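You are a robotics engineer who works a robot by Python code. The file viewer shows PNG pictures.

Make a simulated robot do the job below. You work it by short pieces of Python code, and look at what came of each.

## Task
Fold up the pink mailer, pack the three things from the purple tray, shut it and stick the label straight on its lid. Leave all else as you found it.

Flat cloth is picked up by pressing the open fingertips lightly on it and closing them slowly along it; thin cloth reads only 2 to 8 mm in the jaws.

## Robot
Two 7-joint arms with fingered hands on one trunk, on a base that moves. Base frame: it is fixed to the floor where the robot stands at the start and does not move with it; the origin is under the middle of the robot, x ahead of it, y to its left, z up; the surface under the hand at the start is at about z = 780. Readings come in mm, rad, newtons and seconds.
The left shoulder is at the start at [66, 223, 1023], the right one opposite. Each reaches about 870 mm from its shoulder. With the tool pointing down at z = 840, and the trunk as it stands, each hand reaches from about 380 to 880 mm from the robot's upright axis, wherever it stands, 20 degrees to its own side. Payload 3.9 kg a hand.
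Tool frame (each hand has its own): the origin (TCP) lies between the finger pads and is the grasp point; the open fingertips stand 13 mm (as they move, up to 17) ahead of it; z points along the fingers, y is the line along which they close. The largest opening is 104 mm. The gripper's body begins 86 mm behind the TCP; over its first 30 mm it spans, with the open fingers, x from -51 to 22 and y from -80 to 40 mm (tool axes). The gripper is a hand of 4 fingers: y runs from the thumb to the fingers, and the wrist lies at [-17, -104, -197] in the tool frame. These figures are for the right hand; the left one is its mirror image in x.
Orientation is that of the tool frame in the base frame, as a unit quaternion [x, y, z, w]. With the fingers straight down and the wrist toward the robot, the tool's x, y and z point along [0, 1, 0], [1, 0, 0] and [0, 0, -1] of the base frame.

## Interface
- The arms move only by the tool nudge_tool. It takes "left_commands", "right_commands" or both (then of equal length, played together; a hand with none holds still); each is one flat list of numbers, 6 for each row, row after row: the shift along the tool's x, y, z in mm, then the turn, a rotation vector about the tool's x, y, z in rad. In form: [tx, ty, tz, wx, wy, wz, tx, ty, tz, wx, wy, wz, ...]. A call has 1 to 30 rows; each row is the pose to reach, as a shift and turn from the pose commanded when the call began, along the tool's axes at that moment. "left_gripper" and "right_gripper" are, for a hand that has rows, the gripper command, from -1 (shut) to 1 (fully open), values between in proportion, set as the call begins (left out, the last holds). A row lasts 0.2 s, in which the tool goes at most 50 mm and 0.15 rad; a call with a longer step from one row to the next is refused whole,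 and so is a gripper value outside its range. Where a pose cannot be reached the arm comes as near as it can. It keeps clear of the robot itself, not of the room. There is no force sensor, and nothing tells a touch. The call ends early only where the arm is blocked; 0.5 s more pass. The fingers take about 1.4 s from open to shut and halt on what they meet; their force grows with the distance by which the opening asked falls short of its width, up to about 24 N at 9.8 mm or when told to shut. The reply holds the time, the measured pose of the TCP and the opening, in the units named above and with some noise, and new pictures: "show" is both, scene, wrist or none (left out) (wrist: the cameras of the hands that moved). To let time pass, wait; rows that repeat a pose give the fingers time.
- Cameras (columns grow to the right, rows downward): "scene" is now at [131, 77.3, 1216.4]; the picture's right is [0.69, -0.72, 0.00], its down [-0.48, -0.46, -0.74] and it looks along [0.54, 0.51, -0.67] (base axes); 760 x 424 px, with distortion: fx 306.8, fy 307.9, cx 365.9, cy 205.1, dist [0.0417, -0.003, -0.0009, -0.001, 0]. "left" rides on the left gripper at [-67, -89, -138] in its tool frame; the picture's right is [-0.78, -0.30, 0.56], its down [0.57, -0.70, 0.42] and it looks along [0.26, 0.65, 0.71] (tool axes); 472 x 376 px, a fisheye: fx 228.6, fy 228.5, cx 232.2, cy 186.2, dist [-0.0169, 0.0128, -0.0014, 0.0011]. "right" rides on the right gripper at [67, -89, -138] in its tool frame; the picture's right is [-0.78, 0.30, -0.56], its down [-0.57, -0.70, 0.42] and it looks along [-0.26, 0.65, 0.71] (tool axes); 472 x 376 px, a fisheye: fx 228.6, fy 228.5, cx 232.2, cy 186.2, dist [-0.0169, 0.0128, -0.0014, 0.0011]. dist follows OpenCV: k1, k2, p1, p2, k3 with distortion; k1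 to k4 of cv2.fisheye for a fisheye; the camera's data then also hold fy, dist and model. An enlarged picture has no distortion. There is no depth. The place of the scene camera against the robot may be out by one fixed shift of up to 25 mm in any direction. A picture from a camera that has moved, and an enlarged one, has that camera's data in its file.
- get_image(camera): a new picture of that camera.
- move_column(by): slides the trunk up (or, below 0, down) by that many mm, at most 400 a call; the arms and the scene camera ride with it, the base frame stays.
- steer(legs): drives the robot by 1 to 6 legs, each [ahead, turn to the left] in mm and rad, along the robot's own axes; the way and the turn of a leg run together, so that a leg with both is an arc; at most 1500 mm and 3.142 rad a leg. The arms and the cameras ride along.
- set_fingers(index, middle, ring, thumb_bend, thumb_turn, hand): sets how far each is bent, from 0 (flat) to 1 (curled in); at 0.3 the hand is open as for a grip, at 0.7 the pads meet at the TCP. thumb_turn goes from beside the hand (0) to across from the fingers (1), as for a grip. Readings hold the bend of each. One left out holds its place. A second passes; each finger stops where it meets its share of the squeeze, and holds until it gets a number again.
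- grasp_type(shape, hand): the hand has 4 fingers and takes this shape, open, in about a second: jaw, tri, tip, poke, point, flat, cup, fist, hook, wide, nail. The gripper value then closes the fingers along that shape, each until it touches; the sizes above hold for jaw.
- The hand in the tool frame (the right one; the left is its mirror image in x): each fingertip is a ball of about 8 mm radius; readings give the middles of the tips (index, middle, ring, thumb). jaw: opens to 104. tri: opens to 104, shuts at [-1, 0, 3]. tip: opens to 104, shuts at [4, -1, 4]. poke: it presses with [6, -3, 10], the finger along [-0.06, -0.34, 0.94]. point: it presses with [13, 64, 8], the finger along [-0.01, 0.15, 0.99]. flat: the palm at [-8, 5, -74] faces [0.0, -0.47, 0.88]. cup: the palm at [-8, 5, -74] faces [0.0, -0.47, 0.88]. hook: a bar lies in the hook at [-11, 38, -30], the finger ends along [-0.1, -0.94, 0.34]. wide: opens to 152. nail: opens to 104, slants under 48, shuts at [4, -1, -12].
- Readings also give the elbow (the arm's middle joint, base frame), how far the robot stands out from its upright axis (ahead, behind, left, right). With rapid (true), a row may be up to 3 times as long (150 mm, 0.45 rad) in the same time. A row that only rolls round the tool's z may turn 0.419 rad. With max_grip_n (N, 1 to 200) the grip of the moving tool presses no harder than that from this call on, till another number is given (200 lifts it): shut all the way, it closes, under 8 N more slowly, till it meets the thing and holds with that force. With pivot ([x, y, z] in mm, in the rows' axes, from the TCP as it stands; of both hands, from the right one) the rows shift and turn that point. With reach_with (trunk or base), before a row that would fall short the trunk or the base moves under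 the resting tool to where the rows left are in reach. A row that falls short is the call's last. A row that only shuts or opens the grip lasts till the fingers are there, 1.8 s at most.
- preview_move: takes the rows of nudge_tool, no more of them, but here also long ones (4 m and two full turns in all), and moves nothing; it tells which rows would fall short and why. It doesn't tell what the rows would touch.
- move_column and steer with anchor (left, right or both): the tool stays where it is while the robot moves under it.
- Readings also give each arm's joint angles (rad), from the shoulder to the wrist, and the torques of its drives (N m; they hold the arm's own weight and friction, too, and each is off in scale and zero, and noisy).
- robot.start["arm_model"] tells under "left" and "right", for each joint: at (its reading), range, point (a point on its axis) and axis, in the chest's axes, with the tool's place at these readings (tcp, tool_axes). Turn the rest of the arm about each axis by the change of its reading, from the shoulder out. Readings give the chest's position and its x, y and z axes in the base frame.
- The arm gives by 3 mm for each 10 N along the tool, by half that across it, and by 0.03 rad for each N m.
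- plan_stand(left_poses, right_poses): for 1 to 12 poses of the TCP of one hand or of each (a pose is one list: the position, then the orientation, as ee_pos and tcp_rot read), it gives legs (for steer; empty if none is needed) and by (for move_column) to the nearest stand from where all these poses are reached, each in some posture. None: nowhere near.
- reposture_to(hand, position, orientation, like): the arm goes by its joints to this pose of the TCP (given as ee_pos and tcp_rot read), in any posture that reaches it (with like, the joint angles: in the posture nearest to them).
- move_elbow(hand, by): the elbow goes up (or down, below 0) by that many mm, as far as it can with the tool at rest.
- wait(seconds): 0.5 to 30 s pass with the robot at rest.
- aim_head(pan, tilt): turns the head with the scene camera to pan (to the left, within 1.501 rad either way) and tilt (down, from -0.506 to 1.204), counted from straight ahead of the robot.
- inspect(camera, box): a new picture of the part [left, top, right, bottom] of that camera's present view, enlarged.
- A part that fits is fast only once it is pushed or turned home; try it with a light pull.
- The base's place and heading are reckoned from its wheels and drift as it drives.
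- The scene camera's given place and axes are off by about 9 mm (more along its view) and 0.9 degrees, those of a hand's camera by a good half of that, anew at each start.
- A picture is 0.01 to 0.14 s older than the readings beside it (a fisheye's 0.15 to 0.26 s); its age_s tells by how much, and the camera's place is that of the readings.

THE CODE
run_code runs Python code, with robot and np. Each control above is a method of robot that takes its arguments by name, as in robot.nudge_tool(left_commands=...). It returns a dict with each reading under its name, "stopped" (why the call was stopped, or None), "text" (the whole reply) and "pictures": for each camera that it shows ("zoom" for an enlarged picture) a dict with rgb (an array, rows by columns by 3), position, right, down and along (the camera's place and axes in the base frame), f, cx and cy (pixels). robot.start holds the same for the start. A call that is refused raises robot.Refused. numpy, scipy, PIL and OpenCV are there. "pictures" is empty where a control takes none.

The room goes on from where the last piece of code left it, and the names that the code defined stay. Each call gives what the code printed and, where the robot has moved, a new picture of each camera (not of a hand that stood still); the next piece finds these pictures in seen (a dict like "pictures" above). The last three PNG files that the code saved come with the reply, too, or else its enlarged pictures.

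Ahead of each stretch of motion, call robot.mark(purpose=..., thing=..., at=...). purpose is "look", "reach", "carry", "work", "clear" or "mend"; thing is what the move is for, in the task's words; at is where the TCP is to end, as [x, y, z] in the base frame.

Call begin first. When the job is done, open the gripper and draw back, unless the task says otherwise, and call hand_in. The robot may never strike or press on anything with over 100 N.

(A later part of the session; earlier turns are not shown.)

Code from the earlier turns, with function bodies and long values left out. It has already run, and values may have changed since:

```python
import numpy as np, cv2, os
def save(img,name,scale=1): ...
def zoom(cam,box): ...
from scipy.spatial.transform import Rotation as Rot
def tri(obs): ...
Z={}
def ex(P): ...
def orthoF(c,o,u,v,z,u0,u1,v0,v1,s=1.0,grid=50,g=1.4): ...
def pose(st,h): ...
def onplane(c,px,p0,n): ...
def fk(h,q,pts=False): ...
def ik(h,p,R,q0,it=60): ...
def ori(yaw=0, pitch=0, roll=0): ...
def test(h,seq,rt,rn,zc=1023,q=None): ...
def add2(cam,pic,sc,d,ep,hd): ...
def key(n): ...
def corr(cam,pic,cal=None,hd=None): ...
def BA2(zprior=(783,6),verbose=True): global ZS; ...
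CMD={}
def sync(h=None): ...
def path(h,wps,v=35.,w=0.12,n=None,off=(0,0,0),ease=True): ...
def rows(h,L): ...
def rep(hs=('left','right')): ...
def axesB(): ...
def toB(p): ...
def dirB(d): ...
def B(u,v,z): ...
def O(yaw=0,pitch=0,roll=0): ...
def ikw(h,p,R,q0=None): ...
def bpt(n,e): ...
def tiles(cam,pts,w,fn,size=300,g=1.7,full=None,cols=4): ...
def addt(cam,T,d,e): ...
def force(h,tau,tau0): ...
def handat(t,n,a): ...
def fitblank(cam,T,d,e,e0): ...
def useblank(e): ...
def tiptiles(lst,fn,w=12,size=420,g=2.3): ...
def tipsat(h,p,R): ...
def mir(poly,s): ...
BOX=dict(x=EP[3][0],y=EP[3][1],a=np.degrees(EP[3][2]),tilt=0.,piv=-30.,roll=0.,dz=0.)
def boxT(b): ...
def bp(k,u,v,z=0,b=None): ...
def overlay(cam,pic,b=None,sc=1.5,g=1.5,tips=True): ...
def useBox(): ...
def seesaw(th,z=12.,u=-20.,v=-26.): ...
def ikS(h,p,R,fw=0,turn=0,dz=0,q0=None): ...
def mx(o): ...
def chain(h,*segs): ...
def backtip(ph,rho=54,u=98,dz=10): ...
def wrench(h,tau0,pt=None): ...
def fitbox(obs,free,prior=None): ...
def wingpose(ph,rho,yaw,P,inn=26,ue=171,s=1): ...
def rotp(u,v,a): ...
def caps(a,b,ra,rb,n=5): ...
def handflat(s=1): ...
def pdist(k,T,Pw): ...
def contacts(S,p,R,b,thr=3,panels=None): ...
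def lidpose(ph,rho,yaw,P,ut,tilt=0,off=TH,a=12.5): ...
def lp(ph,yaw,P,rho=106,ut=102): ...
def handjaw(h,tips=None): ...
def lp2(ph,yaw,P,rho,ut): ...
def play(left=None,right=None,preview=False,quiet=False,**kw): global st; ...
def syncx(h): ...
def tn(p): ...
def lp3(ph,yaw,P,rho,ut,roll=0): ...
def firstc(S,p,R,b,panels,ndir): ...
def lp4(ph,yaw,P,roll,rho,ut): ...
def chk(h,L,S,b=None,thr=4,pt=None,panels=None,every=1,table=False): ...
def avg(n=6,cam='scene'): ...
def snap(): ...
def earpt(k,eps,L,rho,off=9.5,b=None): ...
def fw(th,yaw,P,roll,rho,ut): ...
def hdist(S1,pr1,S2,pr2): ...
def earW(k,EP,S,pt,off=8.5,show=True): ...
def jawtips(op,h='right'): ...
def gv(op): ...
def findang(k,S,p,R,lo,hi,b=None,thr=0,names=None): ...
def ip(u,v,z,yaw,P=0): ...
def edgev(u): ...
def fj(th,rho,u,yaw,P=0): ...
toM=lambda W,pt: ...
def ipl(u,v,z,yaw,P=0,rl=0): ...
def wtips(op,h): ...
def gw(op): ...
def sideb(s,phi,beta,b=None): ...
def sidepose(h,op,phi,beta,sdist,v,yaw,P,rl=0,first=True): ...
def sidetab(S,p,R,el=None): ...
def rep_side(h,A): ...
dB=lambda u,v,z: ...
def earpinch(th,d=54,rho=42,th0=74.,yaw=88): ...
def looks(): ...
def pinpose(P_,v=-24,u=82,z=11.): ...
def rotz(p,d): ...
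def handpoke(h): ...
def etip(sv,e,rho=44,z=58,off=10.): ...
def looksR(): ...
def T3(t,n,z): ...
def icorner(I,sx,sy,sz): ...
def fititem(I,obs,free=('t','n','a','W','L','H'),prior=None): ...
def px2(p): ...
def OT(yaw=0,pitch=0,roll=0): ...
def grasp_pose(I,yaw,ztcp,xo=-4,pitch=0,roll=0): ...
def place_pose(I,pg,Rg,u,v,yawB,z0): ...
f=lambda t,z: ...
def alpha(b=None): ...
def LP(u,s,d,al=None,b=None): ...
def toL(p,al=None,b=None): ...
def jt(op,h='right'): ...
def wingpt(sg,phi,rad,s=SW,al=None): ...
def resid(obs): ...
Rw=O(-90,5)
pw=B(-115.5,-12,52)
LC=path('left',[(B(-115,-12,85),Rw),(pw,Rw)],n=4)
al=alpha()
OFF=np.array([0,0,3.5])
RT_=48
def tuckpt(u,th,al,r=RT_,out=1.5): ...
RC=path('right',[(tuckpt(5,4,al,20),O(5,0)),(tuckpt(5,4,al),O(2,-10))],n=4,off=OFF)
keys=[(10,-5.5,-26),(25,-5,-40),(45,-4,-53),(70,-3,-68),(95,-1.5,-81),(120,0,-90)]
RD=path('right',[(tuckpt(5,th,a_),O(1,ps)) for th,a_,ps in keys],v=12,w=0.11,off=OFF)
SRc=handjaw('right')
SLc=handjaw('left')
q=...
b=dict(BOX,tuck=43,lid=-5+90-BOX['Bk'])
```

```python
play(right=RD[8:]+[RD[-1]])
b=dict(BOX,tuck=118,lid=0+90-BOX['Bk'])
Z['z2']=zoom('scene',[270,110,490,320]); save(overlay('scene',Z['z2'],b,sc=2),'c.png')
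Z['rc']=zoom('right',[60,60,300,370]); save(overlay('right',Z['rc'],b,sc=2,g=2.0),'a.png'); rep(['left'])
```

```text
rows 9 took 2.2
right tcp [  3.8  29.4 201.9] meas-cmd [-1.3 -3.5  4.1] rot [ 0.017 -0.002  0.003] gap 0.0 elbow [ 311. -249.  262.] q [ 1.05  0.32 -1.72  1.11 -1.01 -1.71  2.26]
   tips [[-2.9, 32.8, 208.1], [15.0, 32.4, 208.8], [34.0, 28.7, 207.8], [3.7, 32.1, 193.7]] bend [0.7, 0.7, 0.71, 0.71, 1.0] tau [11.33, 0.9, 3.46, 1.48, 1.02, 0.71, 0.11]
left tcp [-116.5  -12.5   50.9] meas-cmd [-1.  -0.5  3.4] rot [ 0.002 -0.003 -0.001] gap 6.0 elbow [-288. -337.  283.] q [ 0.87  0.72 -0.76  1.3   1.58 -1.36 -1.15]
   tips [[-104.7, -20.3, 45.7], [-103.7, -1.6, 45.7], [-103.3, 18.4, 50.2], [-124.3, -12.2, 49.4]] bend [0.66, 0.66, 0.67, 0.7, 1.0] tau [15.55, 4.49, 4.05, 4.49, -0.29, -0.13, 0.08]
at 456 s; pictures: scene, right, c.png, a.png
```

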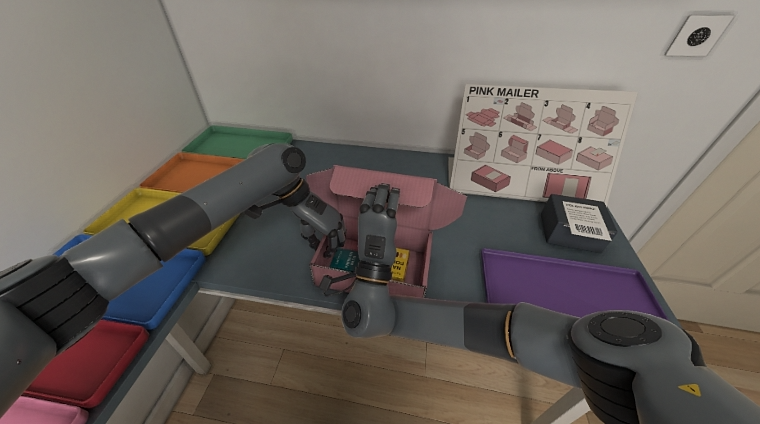

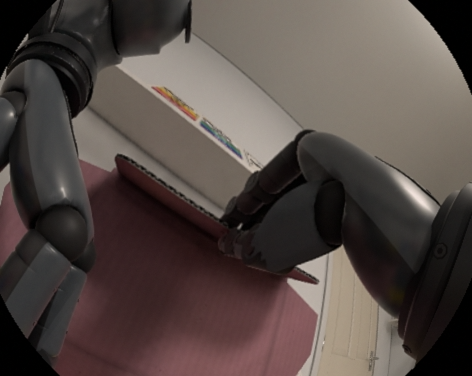

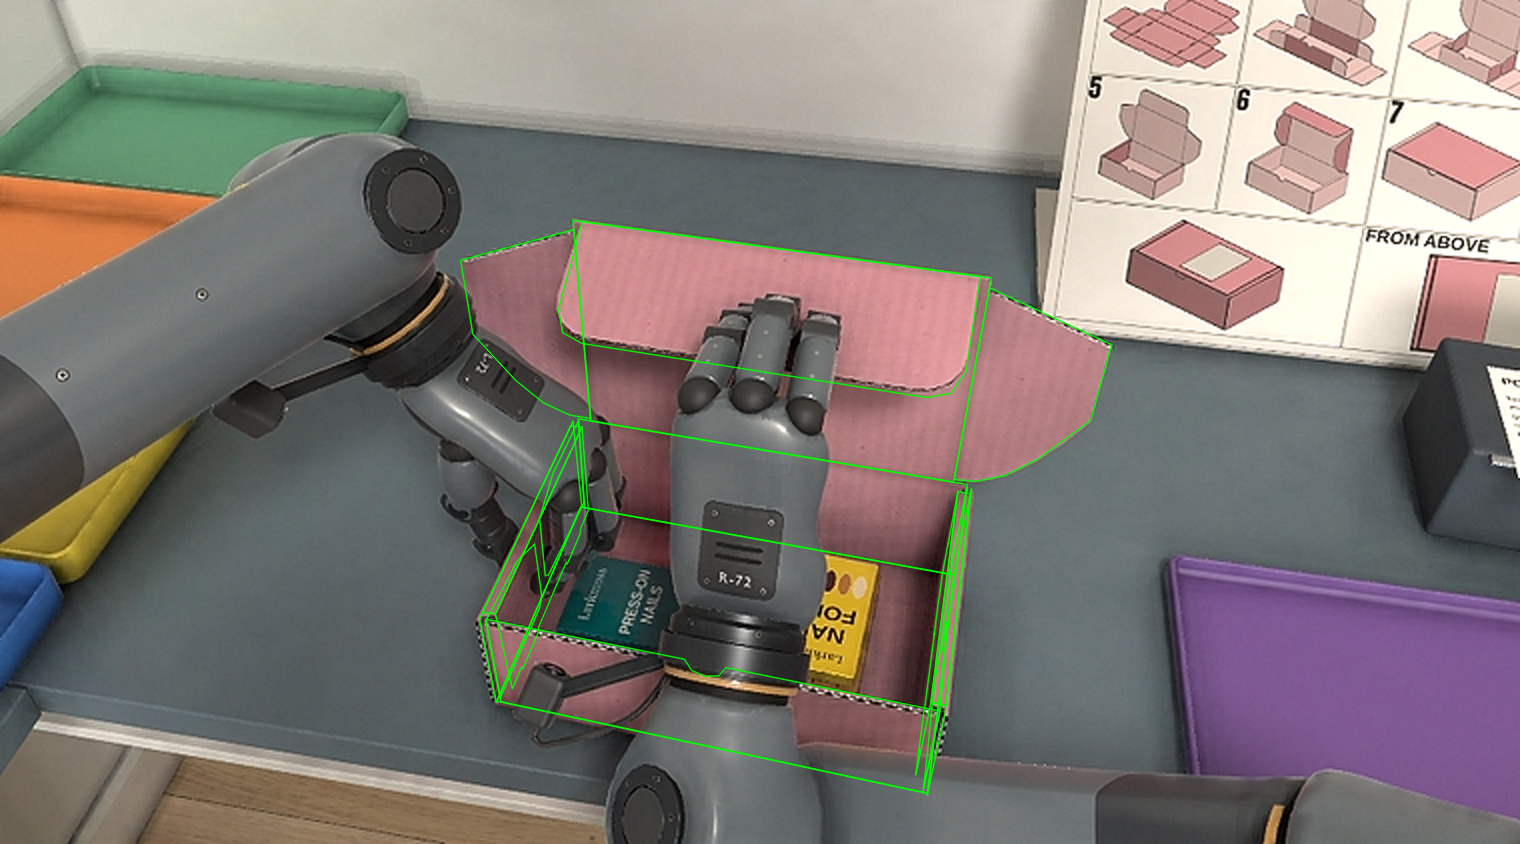

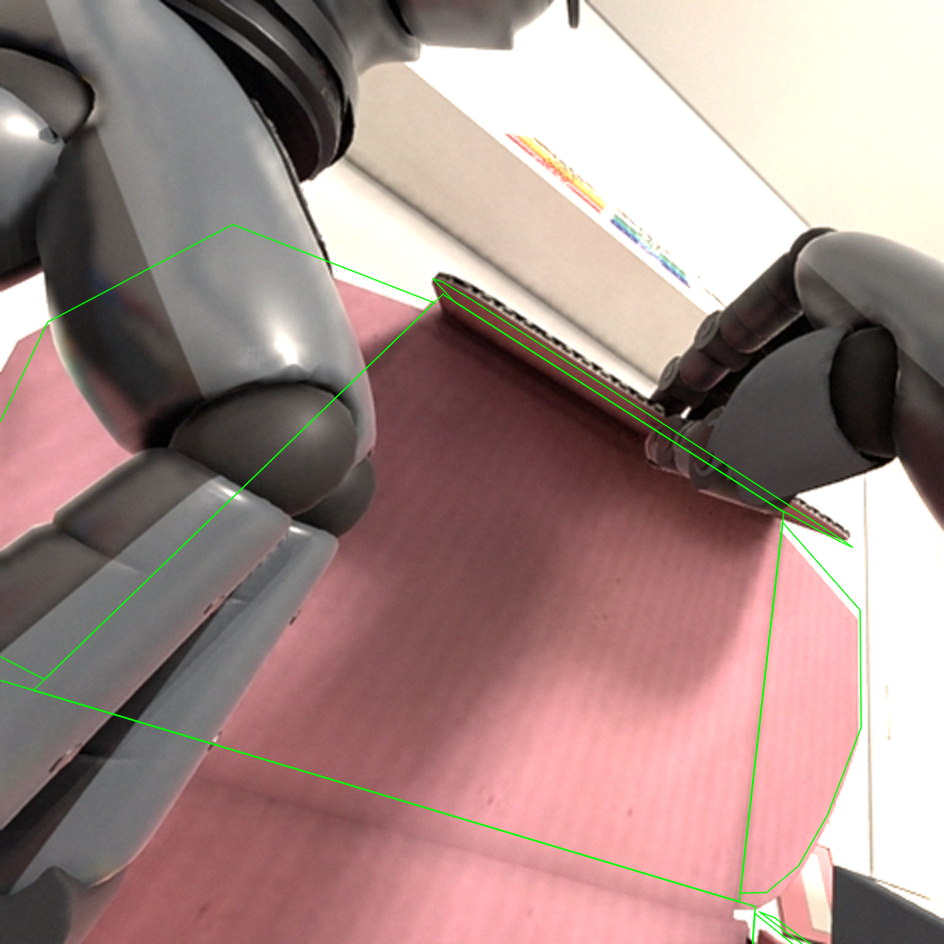

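```python
RW,SW2=42,103
def wpin(sg,th,al,r=RW,s=SW2,b=None):
    t=np.radians(th); return LP(sg*(107.8+r*np.cos(t)+1.5*np.sin(t)),s,r*np.sin(t)-1.5*np.cos(t),al,b)
def wori(sg,yaw,tilt,pitch=0): return Rot.from_rotvec(dB(1,0,0)*np.radians(-pitch)).as_matrix()@O(-sg*yaw,0,sg*(90-tilt))
bT=dict(BOX,tuck=62,lid=-2+90-BOX['Bk'])
A0=-2
p,R=CMD['right']; pl,Rl=CMD['left']
RE=path('right',[(B(25,-5,214),O(0,-84,0)),(B(90,-22,216),O(0,-66,12)),(B(180,5,205),O(-5,-33,38)),(B(215,55,194),O(-15,-6,57)),(wpin(1,2,A0,85)+[0,0,8],wori(1,20,28)),(wpin(1,2,A0),wori(1,20,28))],v=34,w=0.125,off=OFF)
LE=path('left',[(B(-117,-13,100),O(-90,5)),(B(-160,-15,135),O(-68,4,-14)),(B(-210,10,172),O(-25,2,-40)),(B(-218,52,188),O(10,0,-57)),(wpin(-1,10,A0,85)+[0,0,8],wori(-1,22,28)),(wpin(-1,10,A0),wori(-1,22,28))],v=34,w=0.125,off=OFF)
print(len(RE),len(LE))
chk('right',RE,handjaw('right',jt(50)),b=bT,thr=12,every=2); chk('left',LE,handjaw('left',jt(44,'left')),b=bT,thr=12,every=2)
KEY=[(30,A0-1,35,28),(60,A0-2,48,28),(80,A0-2,58,27),(97,A0-2,64,26),(97,10,64,21),(96,26,64,15),(95,42,64,9)]
Sc={h:handjaw(h,jt(1,h)) for h in('left','right')}; qq={'left':None,'right':None}
for th,a_,yw,tl in KEY:
    b=dict(bT,wL=th,wR=th,lid=a_+90-BOX['Bk']); P={}
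    for h,sg in(('left',-1),('right',1)):
        R_=wori(sg,yw,tl); P[h]=(wpin(sg,th,a_)-R_@OFF,R_); qq[h],e,er,el=ikw(h,*P[h],qq[h])
        print(th,a_,h,np.round(toB(P[h][0])),round(e),np.round(qq[h],2),np.round(toB(el)),{k[0]+'-'+k[1]:float(v[0]) for k,v in contacts(Sc[h],*P[h],b,10).items() if k[1][0]!='w'})
    print('   hands',hdist(Sc['left'],P['left'],Sc['right'],P['right']))
```

```text
20 25
0 [ 12  10 207] e0 q4 1.25 el [ 338 -329  175] {'index-tuck': 8.7, 'middle-tuck': 8.3, 'ring-tuck': 10.6}
2 [ 38 -13 215] e0 q4 1.52 el [ 375 -364  158] {}
4 [ 76 -22 217] e0 q4 1.79 el [ 420 -406  151] {}
6 [112 -26 217] e0 q4 1.96 el [ 421 -467  134] {}
8 [148 -17 213] e0 q4 2.08 el [ 435 -479  137] {}
10 [177   0 208] e0 q4 2.12 el [ 487 -453  173] {}
12 [197  17 204] e0 q4 2.10 el [ 500 -439  187] {}
14 [212  38 200] e0 q4 2.04 el [ 494 -426  186] {}
16 [214  65 194] e0 q4 1.93 el [ 467 -408  175] {}
18 [176  83 185] e0 q4 1.84 el [ 421 -393  157] {}
19 [153  81 181] e0 q4 1.82 el [ 407 -390  153] {}
0 [-116  -12   73] e0 q4 1.33 el [-298 -333  312] {}
2 [-118  -13  109] e0 q4 1.37 el [-307 -333  332] {}
4 [-135  -15  125] e0 q4 1.34 el [-312 -336  338] {}
6 [-159  -14  138] e0 q4 1.27 el [-316 -338  341] {}
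8 [-176  -10  149] e0 q4 1.21 el [-320 -345  333] {'ring-wL': 6.5}
10 [-192   -3  160] e0 q4 1.16 el [-322 -351  323] {'middle-wL': 11.1}
12 [-205    5  169] e0 q4 1.15 el [-325 -360  311] {}
14 [-214   13  176] e0 q4 1.20 el [-328 -375  293] {}
16 [-219   25  184] e0 q4 1.31 el [-328 -396  266] {}
18 [-222   40  189] e0 q4 1.41 el [-321 -413  241] {}
20 [-219   55  190] e0 q4 1.51 el [-312 -428  220] {}
22 [-195   68  190] e0 q4 1.63 el [-301 -442  201] {}
24 [-152   75  181] e0 q4 1.65 el [-291 -436  196] {}
30 -3 left [-147.   63.  182.] 0 [ 0.28  0.56 -0.27  1.8   0.5  -0.7   1.4 ] [-275. -464.  171.] {}
30 -3 right [147.  63. 182.] 0 [ 0.21  0.29 -0.39  1.88 -0.13 -0.85  1.76] [ 377. -418.  134.] {}
   hands (261, 'thumb', 'thumb')
60 -4 left [-132.   48.  183.] 0 [ 0.2   0.28 -0.24  1.87  0.01 -0.83  1.6 ] [-203. -479.  133.] {}
60 -4 right [132.  48. 183.] 0 [ 0.18  0.1  -0.45  1.85 -0.53 -0.99  1.98] [ 325. -435.  122.] {}
   hands (214, 'cam', 'cam')
80 -4 left [-118.   42.  184.] 0 [ 0.17  0.16 -0.3   1.86 -0.34 -0.88  1.83] [-167. -484.  124.] {}
80 -4 right [118.  42. 184.] 0 [ 0.21  0.02 -0.52  1.77 -0.78 -1.11  2.19] [ 300. -432.  123.] {}
   hands (138, 'wrist', 'wrist')
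97 -4 left [-106.   41.  184.] 0 [ 0.17  0.1  -0.35  1.82 -0.54 -0.92  1.98] [-148. -483.  122.] {}
97 -4 right [106.  41. 184.] 0 [ 0.25 -0.02 -0.56  1.68 -0.9  -1.19  2.33] [ 284. -424.  127.] {}
   hands (70, 'wrist', 'wrist')
97 10 left [-106.   17.  172.] 0 [ 0.04  0.06 -0.34  1.86 -0.64 -0.77  2.06] [-135. -522.  114.] {}
97 10 right [106.  17. 172.] 0 [ 0.12 -0.03 -0.59  1.72 -1.04 -1.09  2.45] [ 289. -460.  118.] {}
   hands (75, 'wrist', 'wrist')
96 26 left [-106.   -7.  152.] 0 [-0.11 -0.03 -0.3   1.85 -0.81 -0.53  2.17] [-107. -563.  112.] {}
96 26 right [106.  -7. 152.] 0 [-0.01 -0.02 -0.6   1.7  -1.23 -0.96  2.66] [ 296. -497.  113.] {}
   hands (81, 'wrist', 'wrist')
95 42 left [-107.  -25.  125.] 0 [-0.23 -0.26 -0.16  1.76 -1.08 -0.18  2.28] [ -42. -585.  124.] {'ring-tL': 7.3}
95 42 right [107. -25. 125.] 0 [-0.06  0.05 -0.63  1.64 -1.41 -0.92  2.96] [ 316. -511.  111.] {'ring-tR': 7.6}
   hands (84, 'wrist', 'wrist')
at 456 s; pictures: none, as the robot has not moved
```

```python
RE=path('right',[(B(18,2,214),O(0,-86,0)),(B(40,-20,218),O(0,-80,3)),(B(100,-26,216),O(0,-64,13)),(B(180,5,205),O(-5,-33,38)),(B(212,55,194),O(-15,-6,57)),(wpin(1,2,A0,88)+[0,0,8],wori(1,20,28))],n=26,off=OFF)
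robot.mark(purpose='clear',thing='mailer lid: tuck flap',at=RE[5][0].tolist())
play(right=RE[:6],right_gripper=gv(56),quiet=True)
play(left=[(pw+[0,0,-1],Rw)],left_gripper=gw(44),quiet=True)
LE=path('left',[(B(-117,-14,102),O(-90,5)),(B(-160,-26,135),O(-68,4,-14)),(B(-215,0,172),O(-25,2,-40)),(B(-222,48,188),O(10,0,-57)),(wpin(-1,10,A0,88)+[0,0,8],wori(-1,22,28))],v=36,w=0.135,off=OFF)
print(len(LE))
robot.mark(purpose='reach',thing='mailer lid: both wings',at=wpin(1,2,A0).tolist())
play(left=LE,right=RE[6:])
Z['z2']=zoom('scene',[270,110,490,320]); save(overlay('scene',Z['z2'],bT,sc=2),'c.png')
Z['rc']=zoom('right',[60,90,330,376]); save(overlay('right',Z['rc'],bT,sc=2,g=2.0),'a.png')
Z['lc']=zoom('left',[142,90,412,376]); save(overlay('left',Z['lc'],bT,sc=2,g=2.0),'b.png')
```

```text
22
rows 22 took 5.9
left tcp [-198.2   67.2  189.4] meas-cmd [-0.6 -0.2 -0.1] rot [ 0.004 -0.001 -0.   ] gap 43.7 elbow [-378. -445.  308.] q [ 0.55  1.14 -0.64  1.67  1.46 -0.34  1.02]
   tips [[-202.3, 97.7, 195.6], [-210.7, 93.9, 177.6], [-223.0, 89.9, 160.9], [-184.3, 39.9, 187.9]] bend [0.53, 0.53, 0.53, 0.52, 1.0] tau [15.42, 7.36, 7.13, 3.91, -1.03, 0.66, -0.05]
right tcp [198.5  80.  189. ] meas-cmd [-0.2  0.4 -0.1] rot [-0.003 -0.004 -0.006] gap 56.0 elbow [ 551. -344.  332.] q [ 0.68  1.22 -1.07  1.78 -0.09 -0.29  2.72]
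   tips [[203.9, 115.4, 196.2], [212.0, 112.4, 177.8], [226.0, 108.6, 159.5], [183.4, 46.3, 187.2]] bend [0.49, 0.49, 0.49, 0.48, 1.0] tau [12.98, 8.06, 7.8, 2.66, -0.54, 0.01, 0.09]
at 464 s; pictures: scene, right, left, c.png, a.png, b.png
```

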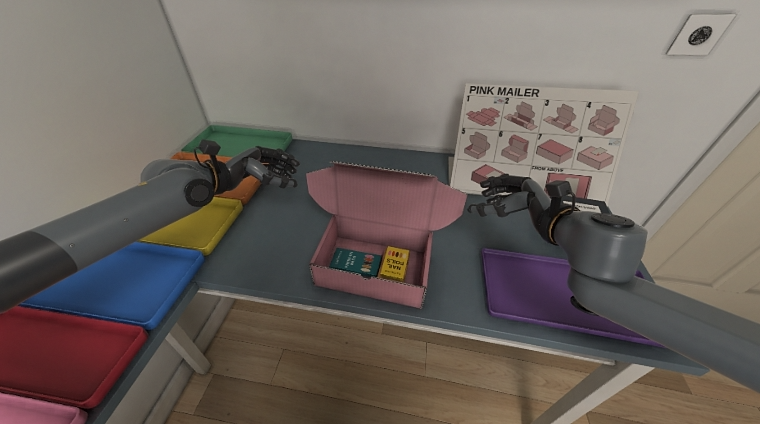

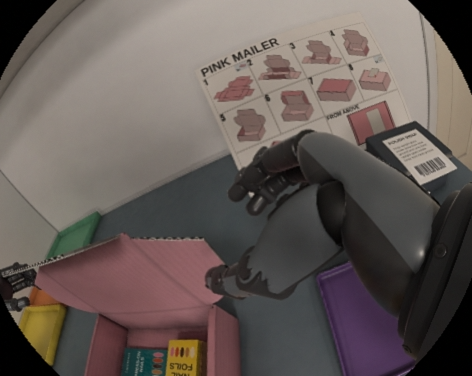

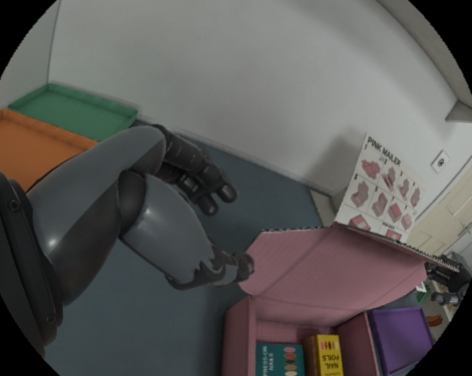

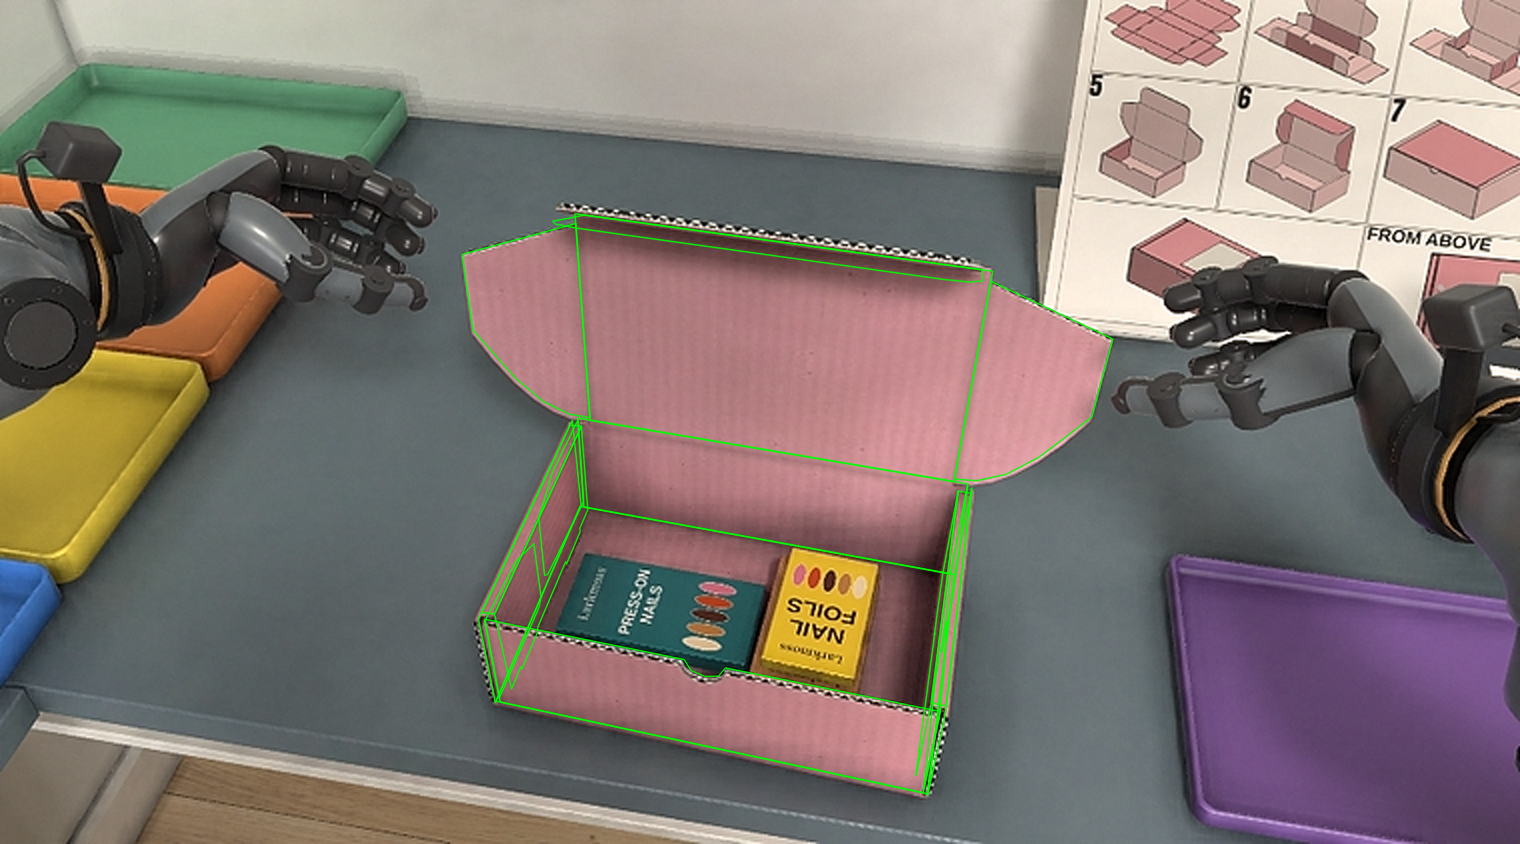

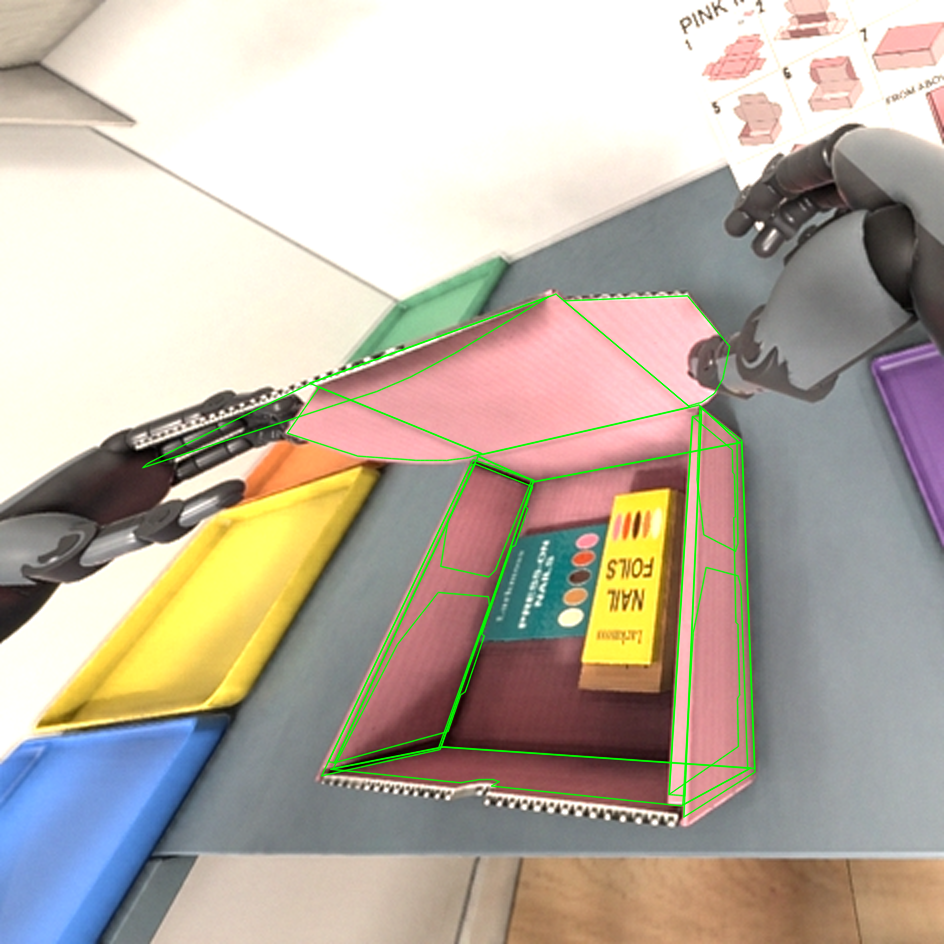

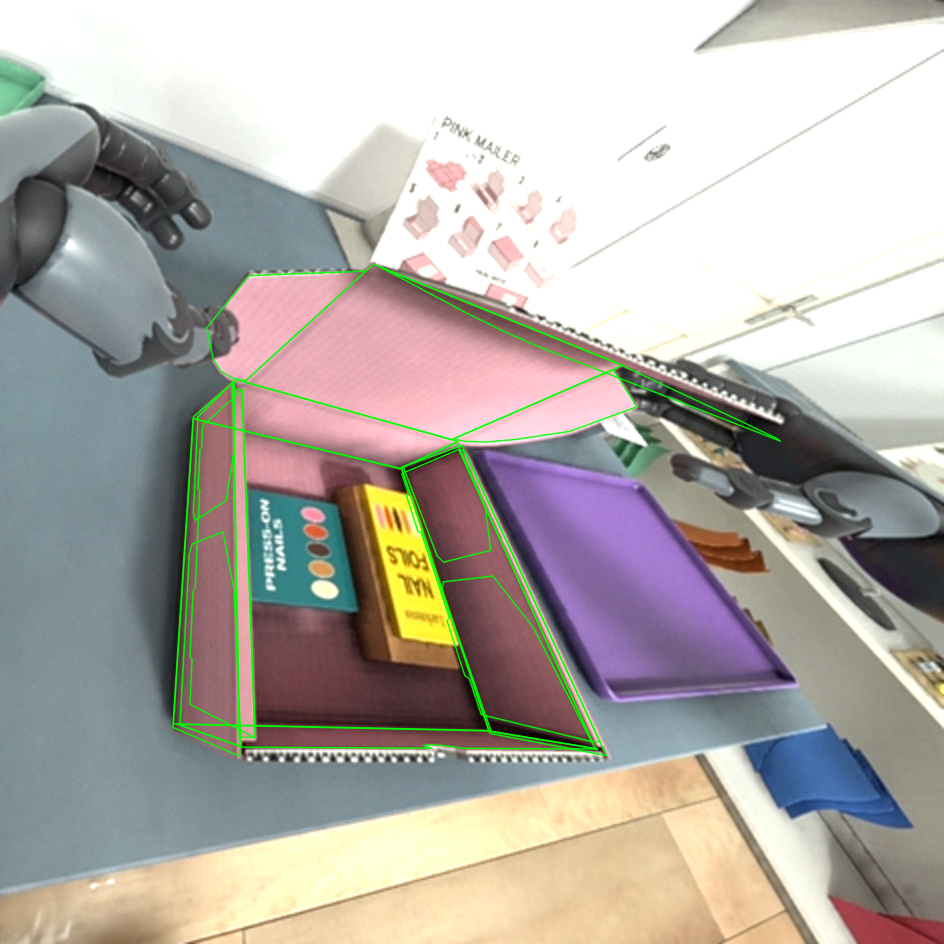

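```python
BOX.update(tuck=55,lid=-2.5+90-BOX['Bk']); A0=-2.5
def wingplan(KEY,th0,n):
    out={}
    for h,sg in(('left',-1),('right',1)):
        out[h]=path(h,[(wpin(sg,th,a_),wori(sg,yw,tl)) for th,a_,yw,tl in KEY],n=n,off=OFF)
    return out
PIN={h:path(h,[(wpin(sg,t0,A0),wori(sg,y0,28))],n=4,off=OFF) for h,sg,t0,y0 in(('left',-1,10,22),('right',1,2,20))}
sv=dict(CMD)
for h in PIN: CMD[h]=PIN[h][-1]
KEY=[(14,A0-0.5,31,28),(32,A0-1,40,28),(60,A0-1.5,50,28),(80,A0-1.5,58,27),(97,A0-1.5,63,26)]
FO=wingplan(KEY,0,11)
for h in PIN: CMD[h]=FO[h][-1]
KEY2=[(97,10,63,22),(96,26,62,17),(95,42,61,12)]
SWG=wingplan(KEY2,0,9); CMD.update(sv)
r=play(left=PIN['left']+FO['left']+SWG['left'],right=PIN['right']+FO['right']+SWG['right'],preview=True); print(r['text'][:1200])
out=tiles('right',{'R':bp('lid',112,148)},14,'a.png',size=470,g=2.2,cols=1); out=tiles('left',{'L':bp('lid',-112,148)},14,'b.png',size=470,g=2.2,cols=1)
out=tiles('scene',{'L':bp('lid',-112,148),'R':bp('lid',112,148)},12,'c.png',size=420,g=1.8,cols=2)
```

```text
24 rows; every row is in reach
every row is in reach
left fingertips at the last pose, as now bent (base frame): [[298.0, 517.0, 914.0], [294.0, 518.0, 894.0], [287.0, 521.0, 875.0], [277.0, 460.0, 905.0]]
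right fingertips at the last pose, as now bent (base frame): [[352.0, 256.0, 915.0], [349.0, 254.0, 894.0], [344.0, 248.0, 873.0], [304.0, 310.0, 905.0]]
at 464 s; pictures: scene, a.png, b.png, c.png
```

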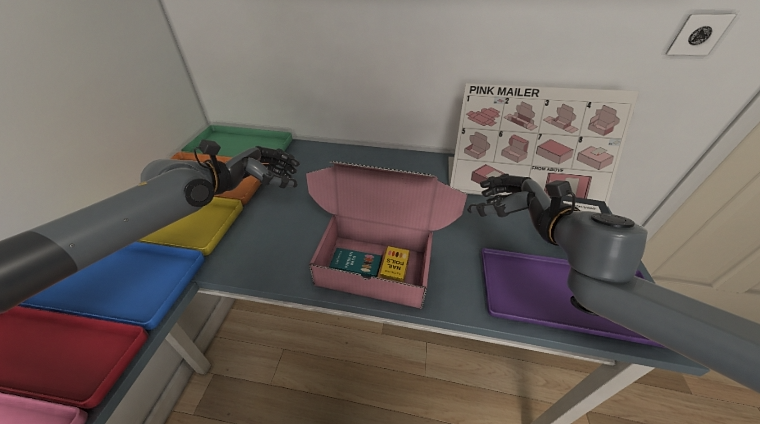

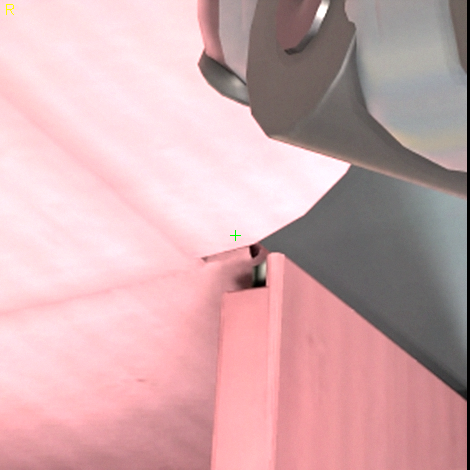

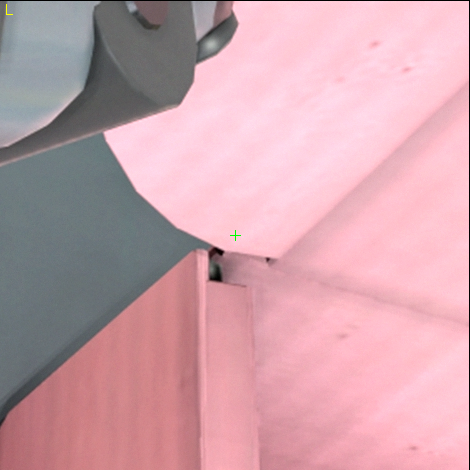

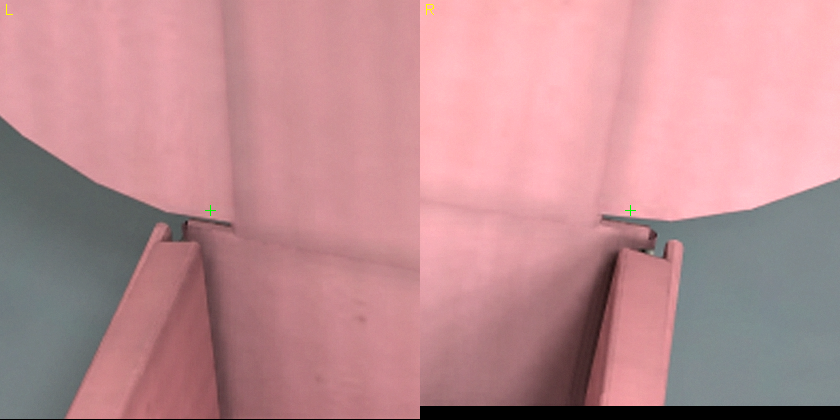

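```python
play(left=PIN['left'],right=PIN['right'],left_gripper=gw(24),right_gripper=gv(24),quiet=True)
play(left=PIN['left'][-1:],right=PIN['right'][-1:],left_gripper=-1,right_gripper=-1,max_grip_n=200)
robot.mark(purpose='work',thing='mailer lid: fold both wings in',at=FO['right'][-1][0].tolist())
play(left=FO['left'][:6],right=FO['right'][:6])
print(toL(CMD['right'][0]+CMD['right'][1]@OFF))
w=toL(CMD['right'][0]+CMD['right'][1]@OFF); th=np.degrees(np.arctan2(w[2],w[0]-107.8))+2
b=dict(BOX,wL=th,wR=th); print(th)
Z['z2']=zoom('scene',[270,110,490,320]); save(overlay('scene',Z['z2'],b,sc=2),'c.png')
Z['rc']=zoom('right',[60,90,330,376]); save(overlay('right',Z['rc'],b,sc=2,g=2.0),'a.png')
Z['lc']=zoom('left',[142,90,412,376]); save(overlay('left',Z['lc'],b,sc=2,g=2.0),'b.png')
```

```text
rows 1 took 1.7
left tcp [-151.6   76.5  182.3] meas-cmd [0.7 0.2 1. ] rot [ 0.005 -0.001 -0.005] gap 0.1 elbow [-363. -433.  279.] q [ 0.55  1.02 -0.66  1.68  1.13 -0.35  1.26]
   tips [[-147.0, 84.0, 187.1], [-154.7, 80.9, 171.1], [-166.4, 75.5, 155.3], [-146.5, 69.2, 180.2]] bend [0.7, 0.71, 0.71, 0.7, 1.0] tau [15.5, 7.51, 6.76, 3.94, -0.95, 0.57, -0.07]
right tcp [151.7  83.  179.5] meas-cmd [-1.1  0.8 -1.5] rot [-0.001 -0.005 -0.004] gap 0.2 elbow [ 523. -325.  297.] q [ 0.67  1.07 -1.03  1.77 -0.01 -0.4   2.55]
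   tips [[148.4, 89.3, 184.0], [155.2, 87.7, 167.9], [167.5, 84.7, 153.0], [147.2, 75.3, 178.0]] bend [0.71, 0.71, 0.7, 0.68, 1.0] tau [13.53, 7.42, 9.21, 1.97, -0.72, -0.14, 0.16]
rows 6 took 1.7
left tcp [-143.1   53.6  183. ] meas-cmd [-2.4 -1.3  0.2] rot [0.001 0.007 0.003] gap 0.1 elbow [-283. -473.  173.] q [ 0.25  0.6  -0.39  1.86  0.11 -0.73  1.85]
   tips [[-141.1, 61.0, 187.7], [-146.6, 57.1, 170.3], [-157.6, 47.9, 156.9], [-135.3, 48.4, 181.1]] bend [0.7, 0.7, 0.7, 0.7, 1.0] tau [12.18, 2.28, 3.17, 10.08, -0.83, 0.68, 0.03]
right tcp [145.5  55.8 182. ] meas-cmd [ 3.4 -0.5 -0.7] rot [-0.004 -0.007 -0.007] gap 0.1 elbow [ 489. -336.  239.] q [ 0.54  0.85 -0.94  1.93 -0.23 -1.06  2.66]
   tips [[145.1, 62.8, 186.4], [150.7, 58.6, 170.4], [160.7, 50.9, 155.5], [138.2, 50.5, 180.5]] bend [0.71, 0.71, 0.7, 0.68, 1.0] tau [13.91, 1.89, 6.97, 6.74, -1.29, 0.86, 0.32]
[139.858 103.567  24.871]
39.80408676627917
at 469 s; pictures: scene, right, left, c.png, a.png, b.png
```

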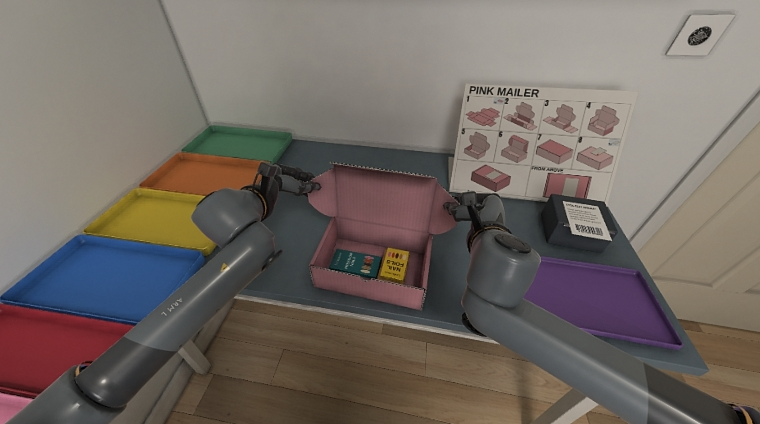

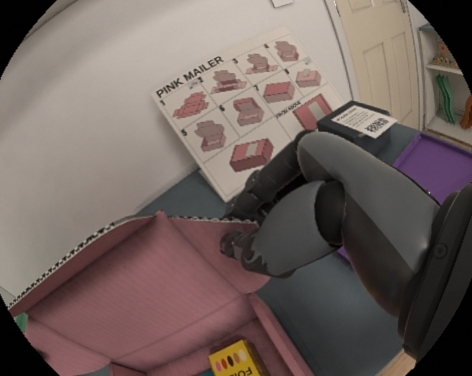

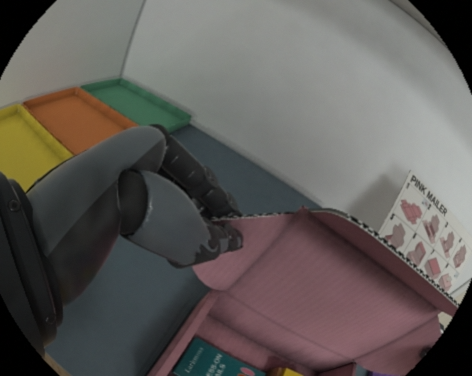

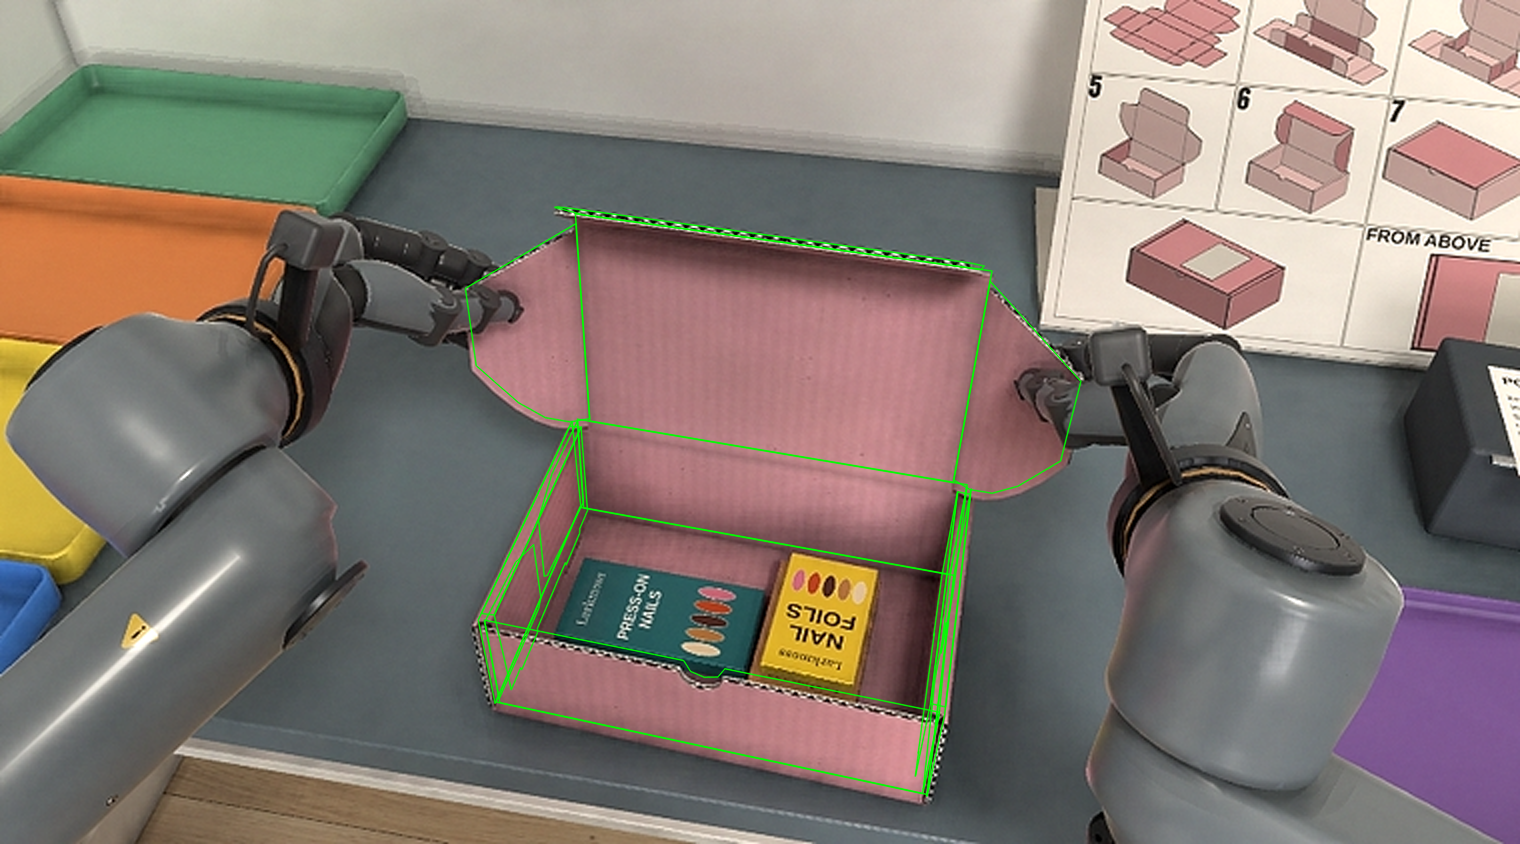

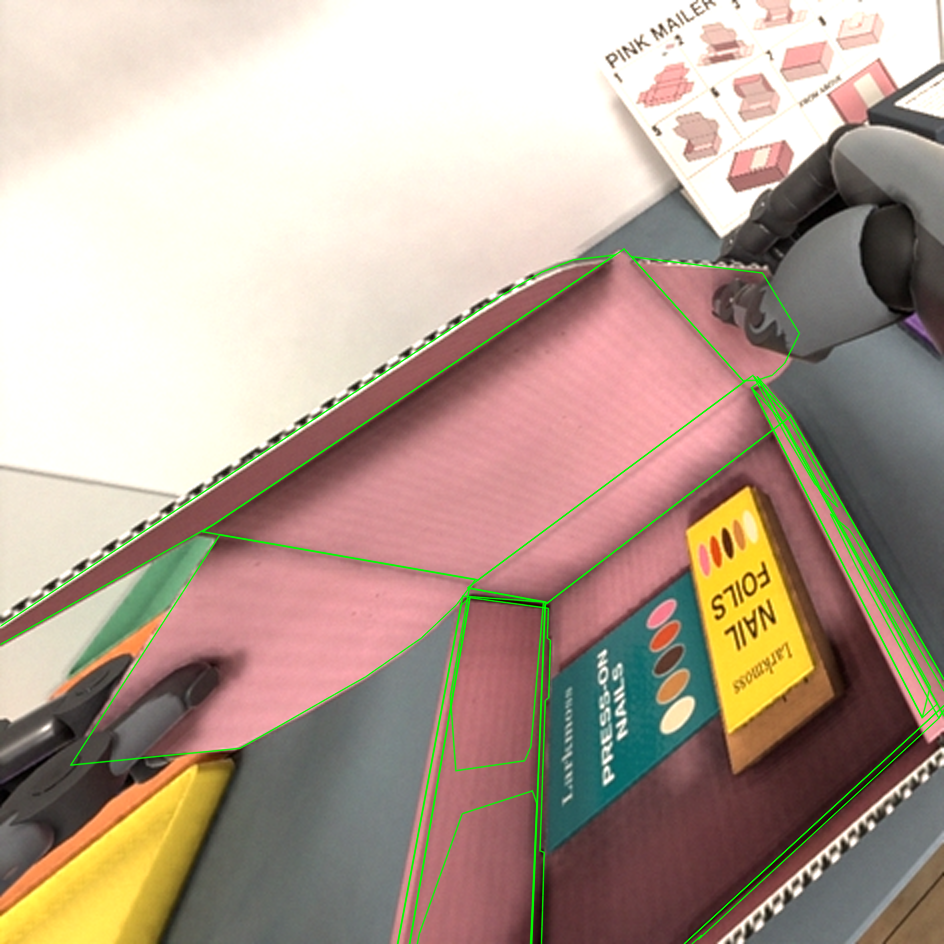

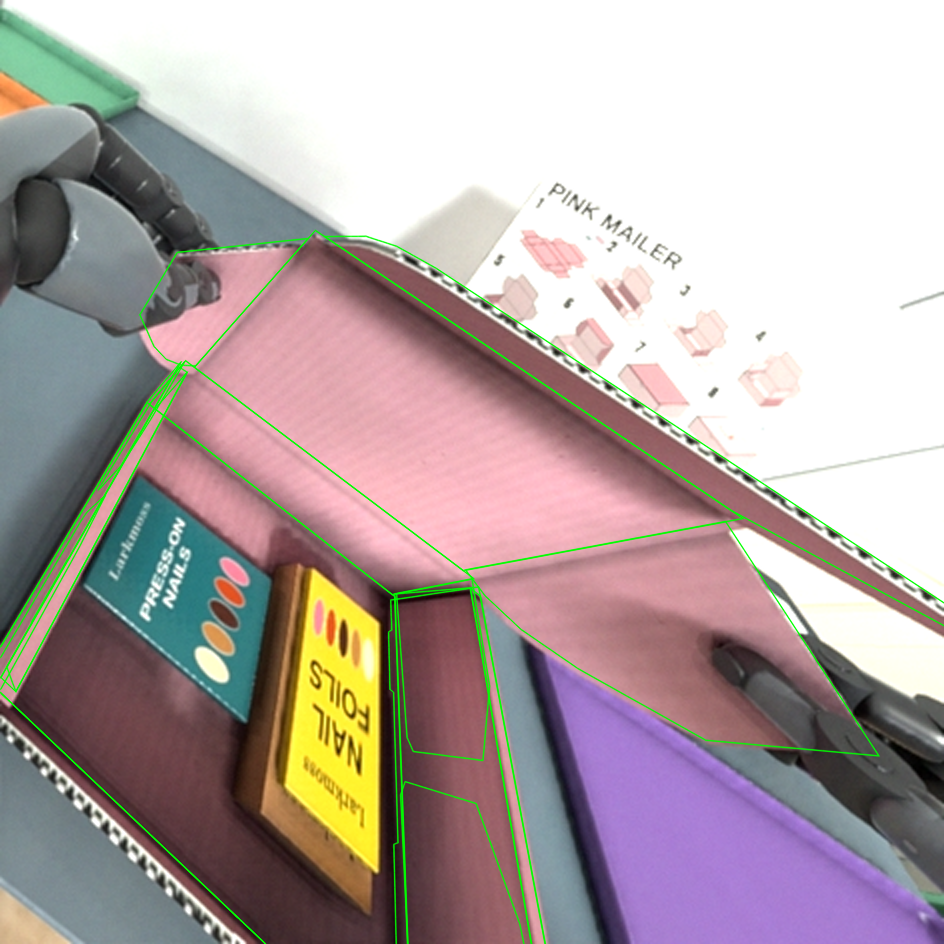

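```python
KEY=[(60,A0-1.5,51,28),(82,A0-1.5,59,27),(102,A0-1.5,64,26)]
FO=wingplan(KEY,0,7)
play(left=FO['left'],right=FO['right'])
b=dict(BOX,wL=96,wR=96,lid=-4+90-BOX['Bk'])
Z['z2']=zoom('scene',[270,110,490,320]); save(overlay('scene',Z['z2'],b,sc=2),'c.png')
Z['rc']=zoom('right',[0,130,300,376]); save(overlay('right',Z['rc'],b,sc=2,g=2.0),'a.png')
Z['lc']=zoom('left',[172,130,472,376]); save(overlay('left',Z['lc'],b,sc=2,g=2.0),'b.png')
```

```text
rows 7 took 1.8
left tcp [-111.5   38.9  183.6] meas-cmd [-9.6 -2.9 -0. ] rot [-0.002  0.013  0.029] gap 0.1 elbow [-189. -477.  129.] q [ 0.2   0.25 -0.44  1.84 -0.53 -1.    2.14]
   tips [[-114.8, 48.4, 187.4], [-116.0, 40.0, 171.8], [-119.1, 25.8, 157.7], [-102.1, 38.0, 182.7]] bend [0.68, 0.71, 0.72, 0.7, 1.0] tau [13.87, -4.62, -3.04, 11.43, 0.64, 2.03, -0.3]
right tcp [110.6  41.8 182.4] meas-cmd [ 8.7  0.  -1.2] rot [-0.007 -0.006 -0.035] gap 0.7 elbow [ 386. -325.  186.] q [ 0.57  0.46 -0.96  1.76 -0.48 -1.53  2.73]
   tips [[115.3, 51.4, 187.1], [116.4, 42.9, 170.8], [118.7, 29.3, 156.5], [102.4, 40.0, 182.4]] bend [0.69, 0.71, 0.72, 0.69, 1.0] tau [15.27, -6.82, 2.09, 10.0, -1.39, 3.53, -0.13]
at 471 s; pictures: scene, right, left, c.png, a.png, b.png
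```

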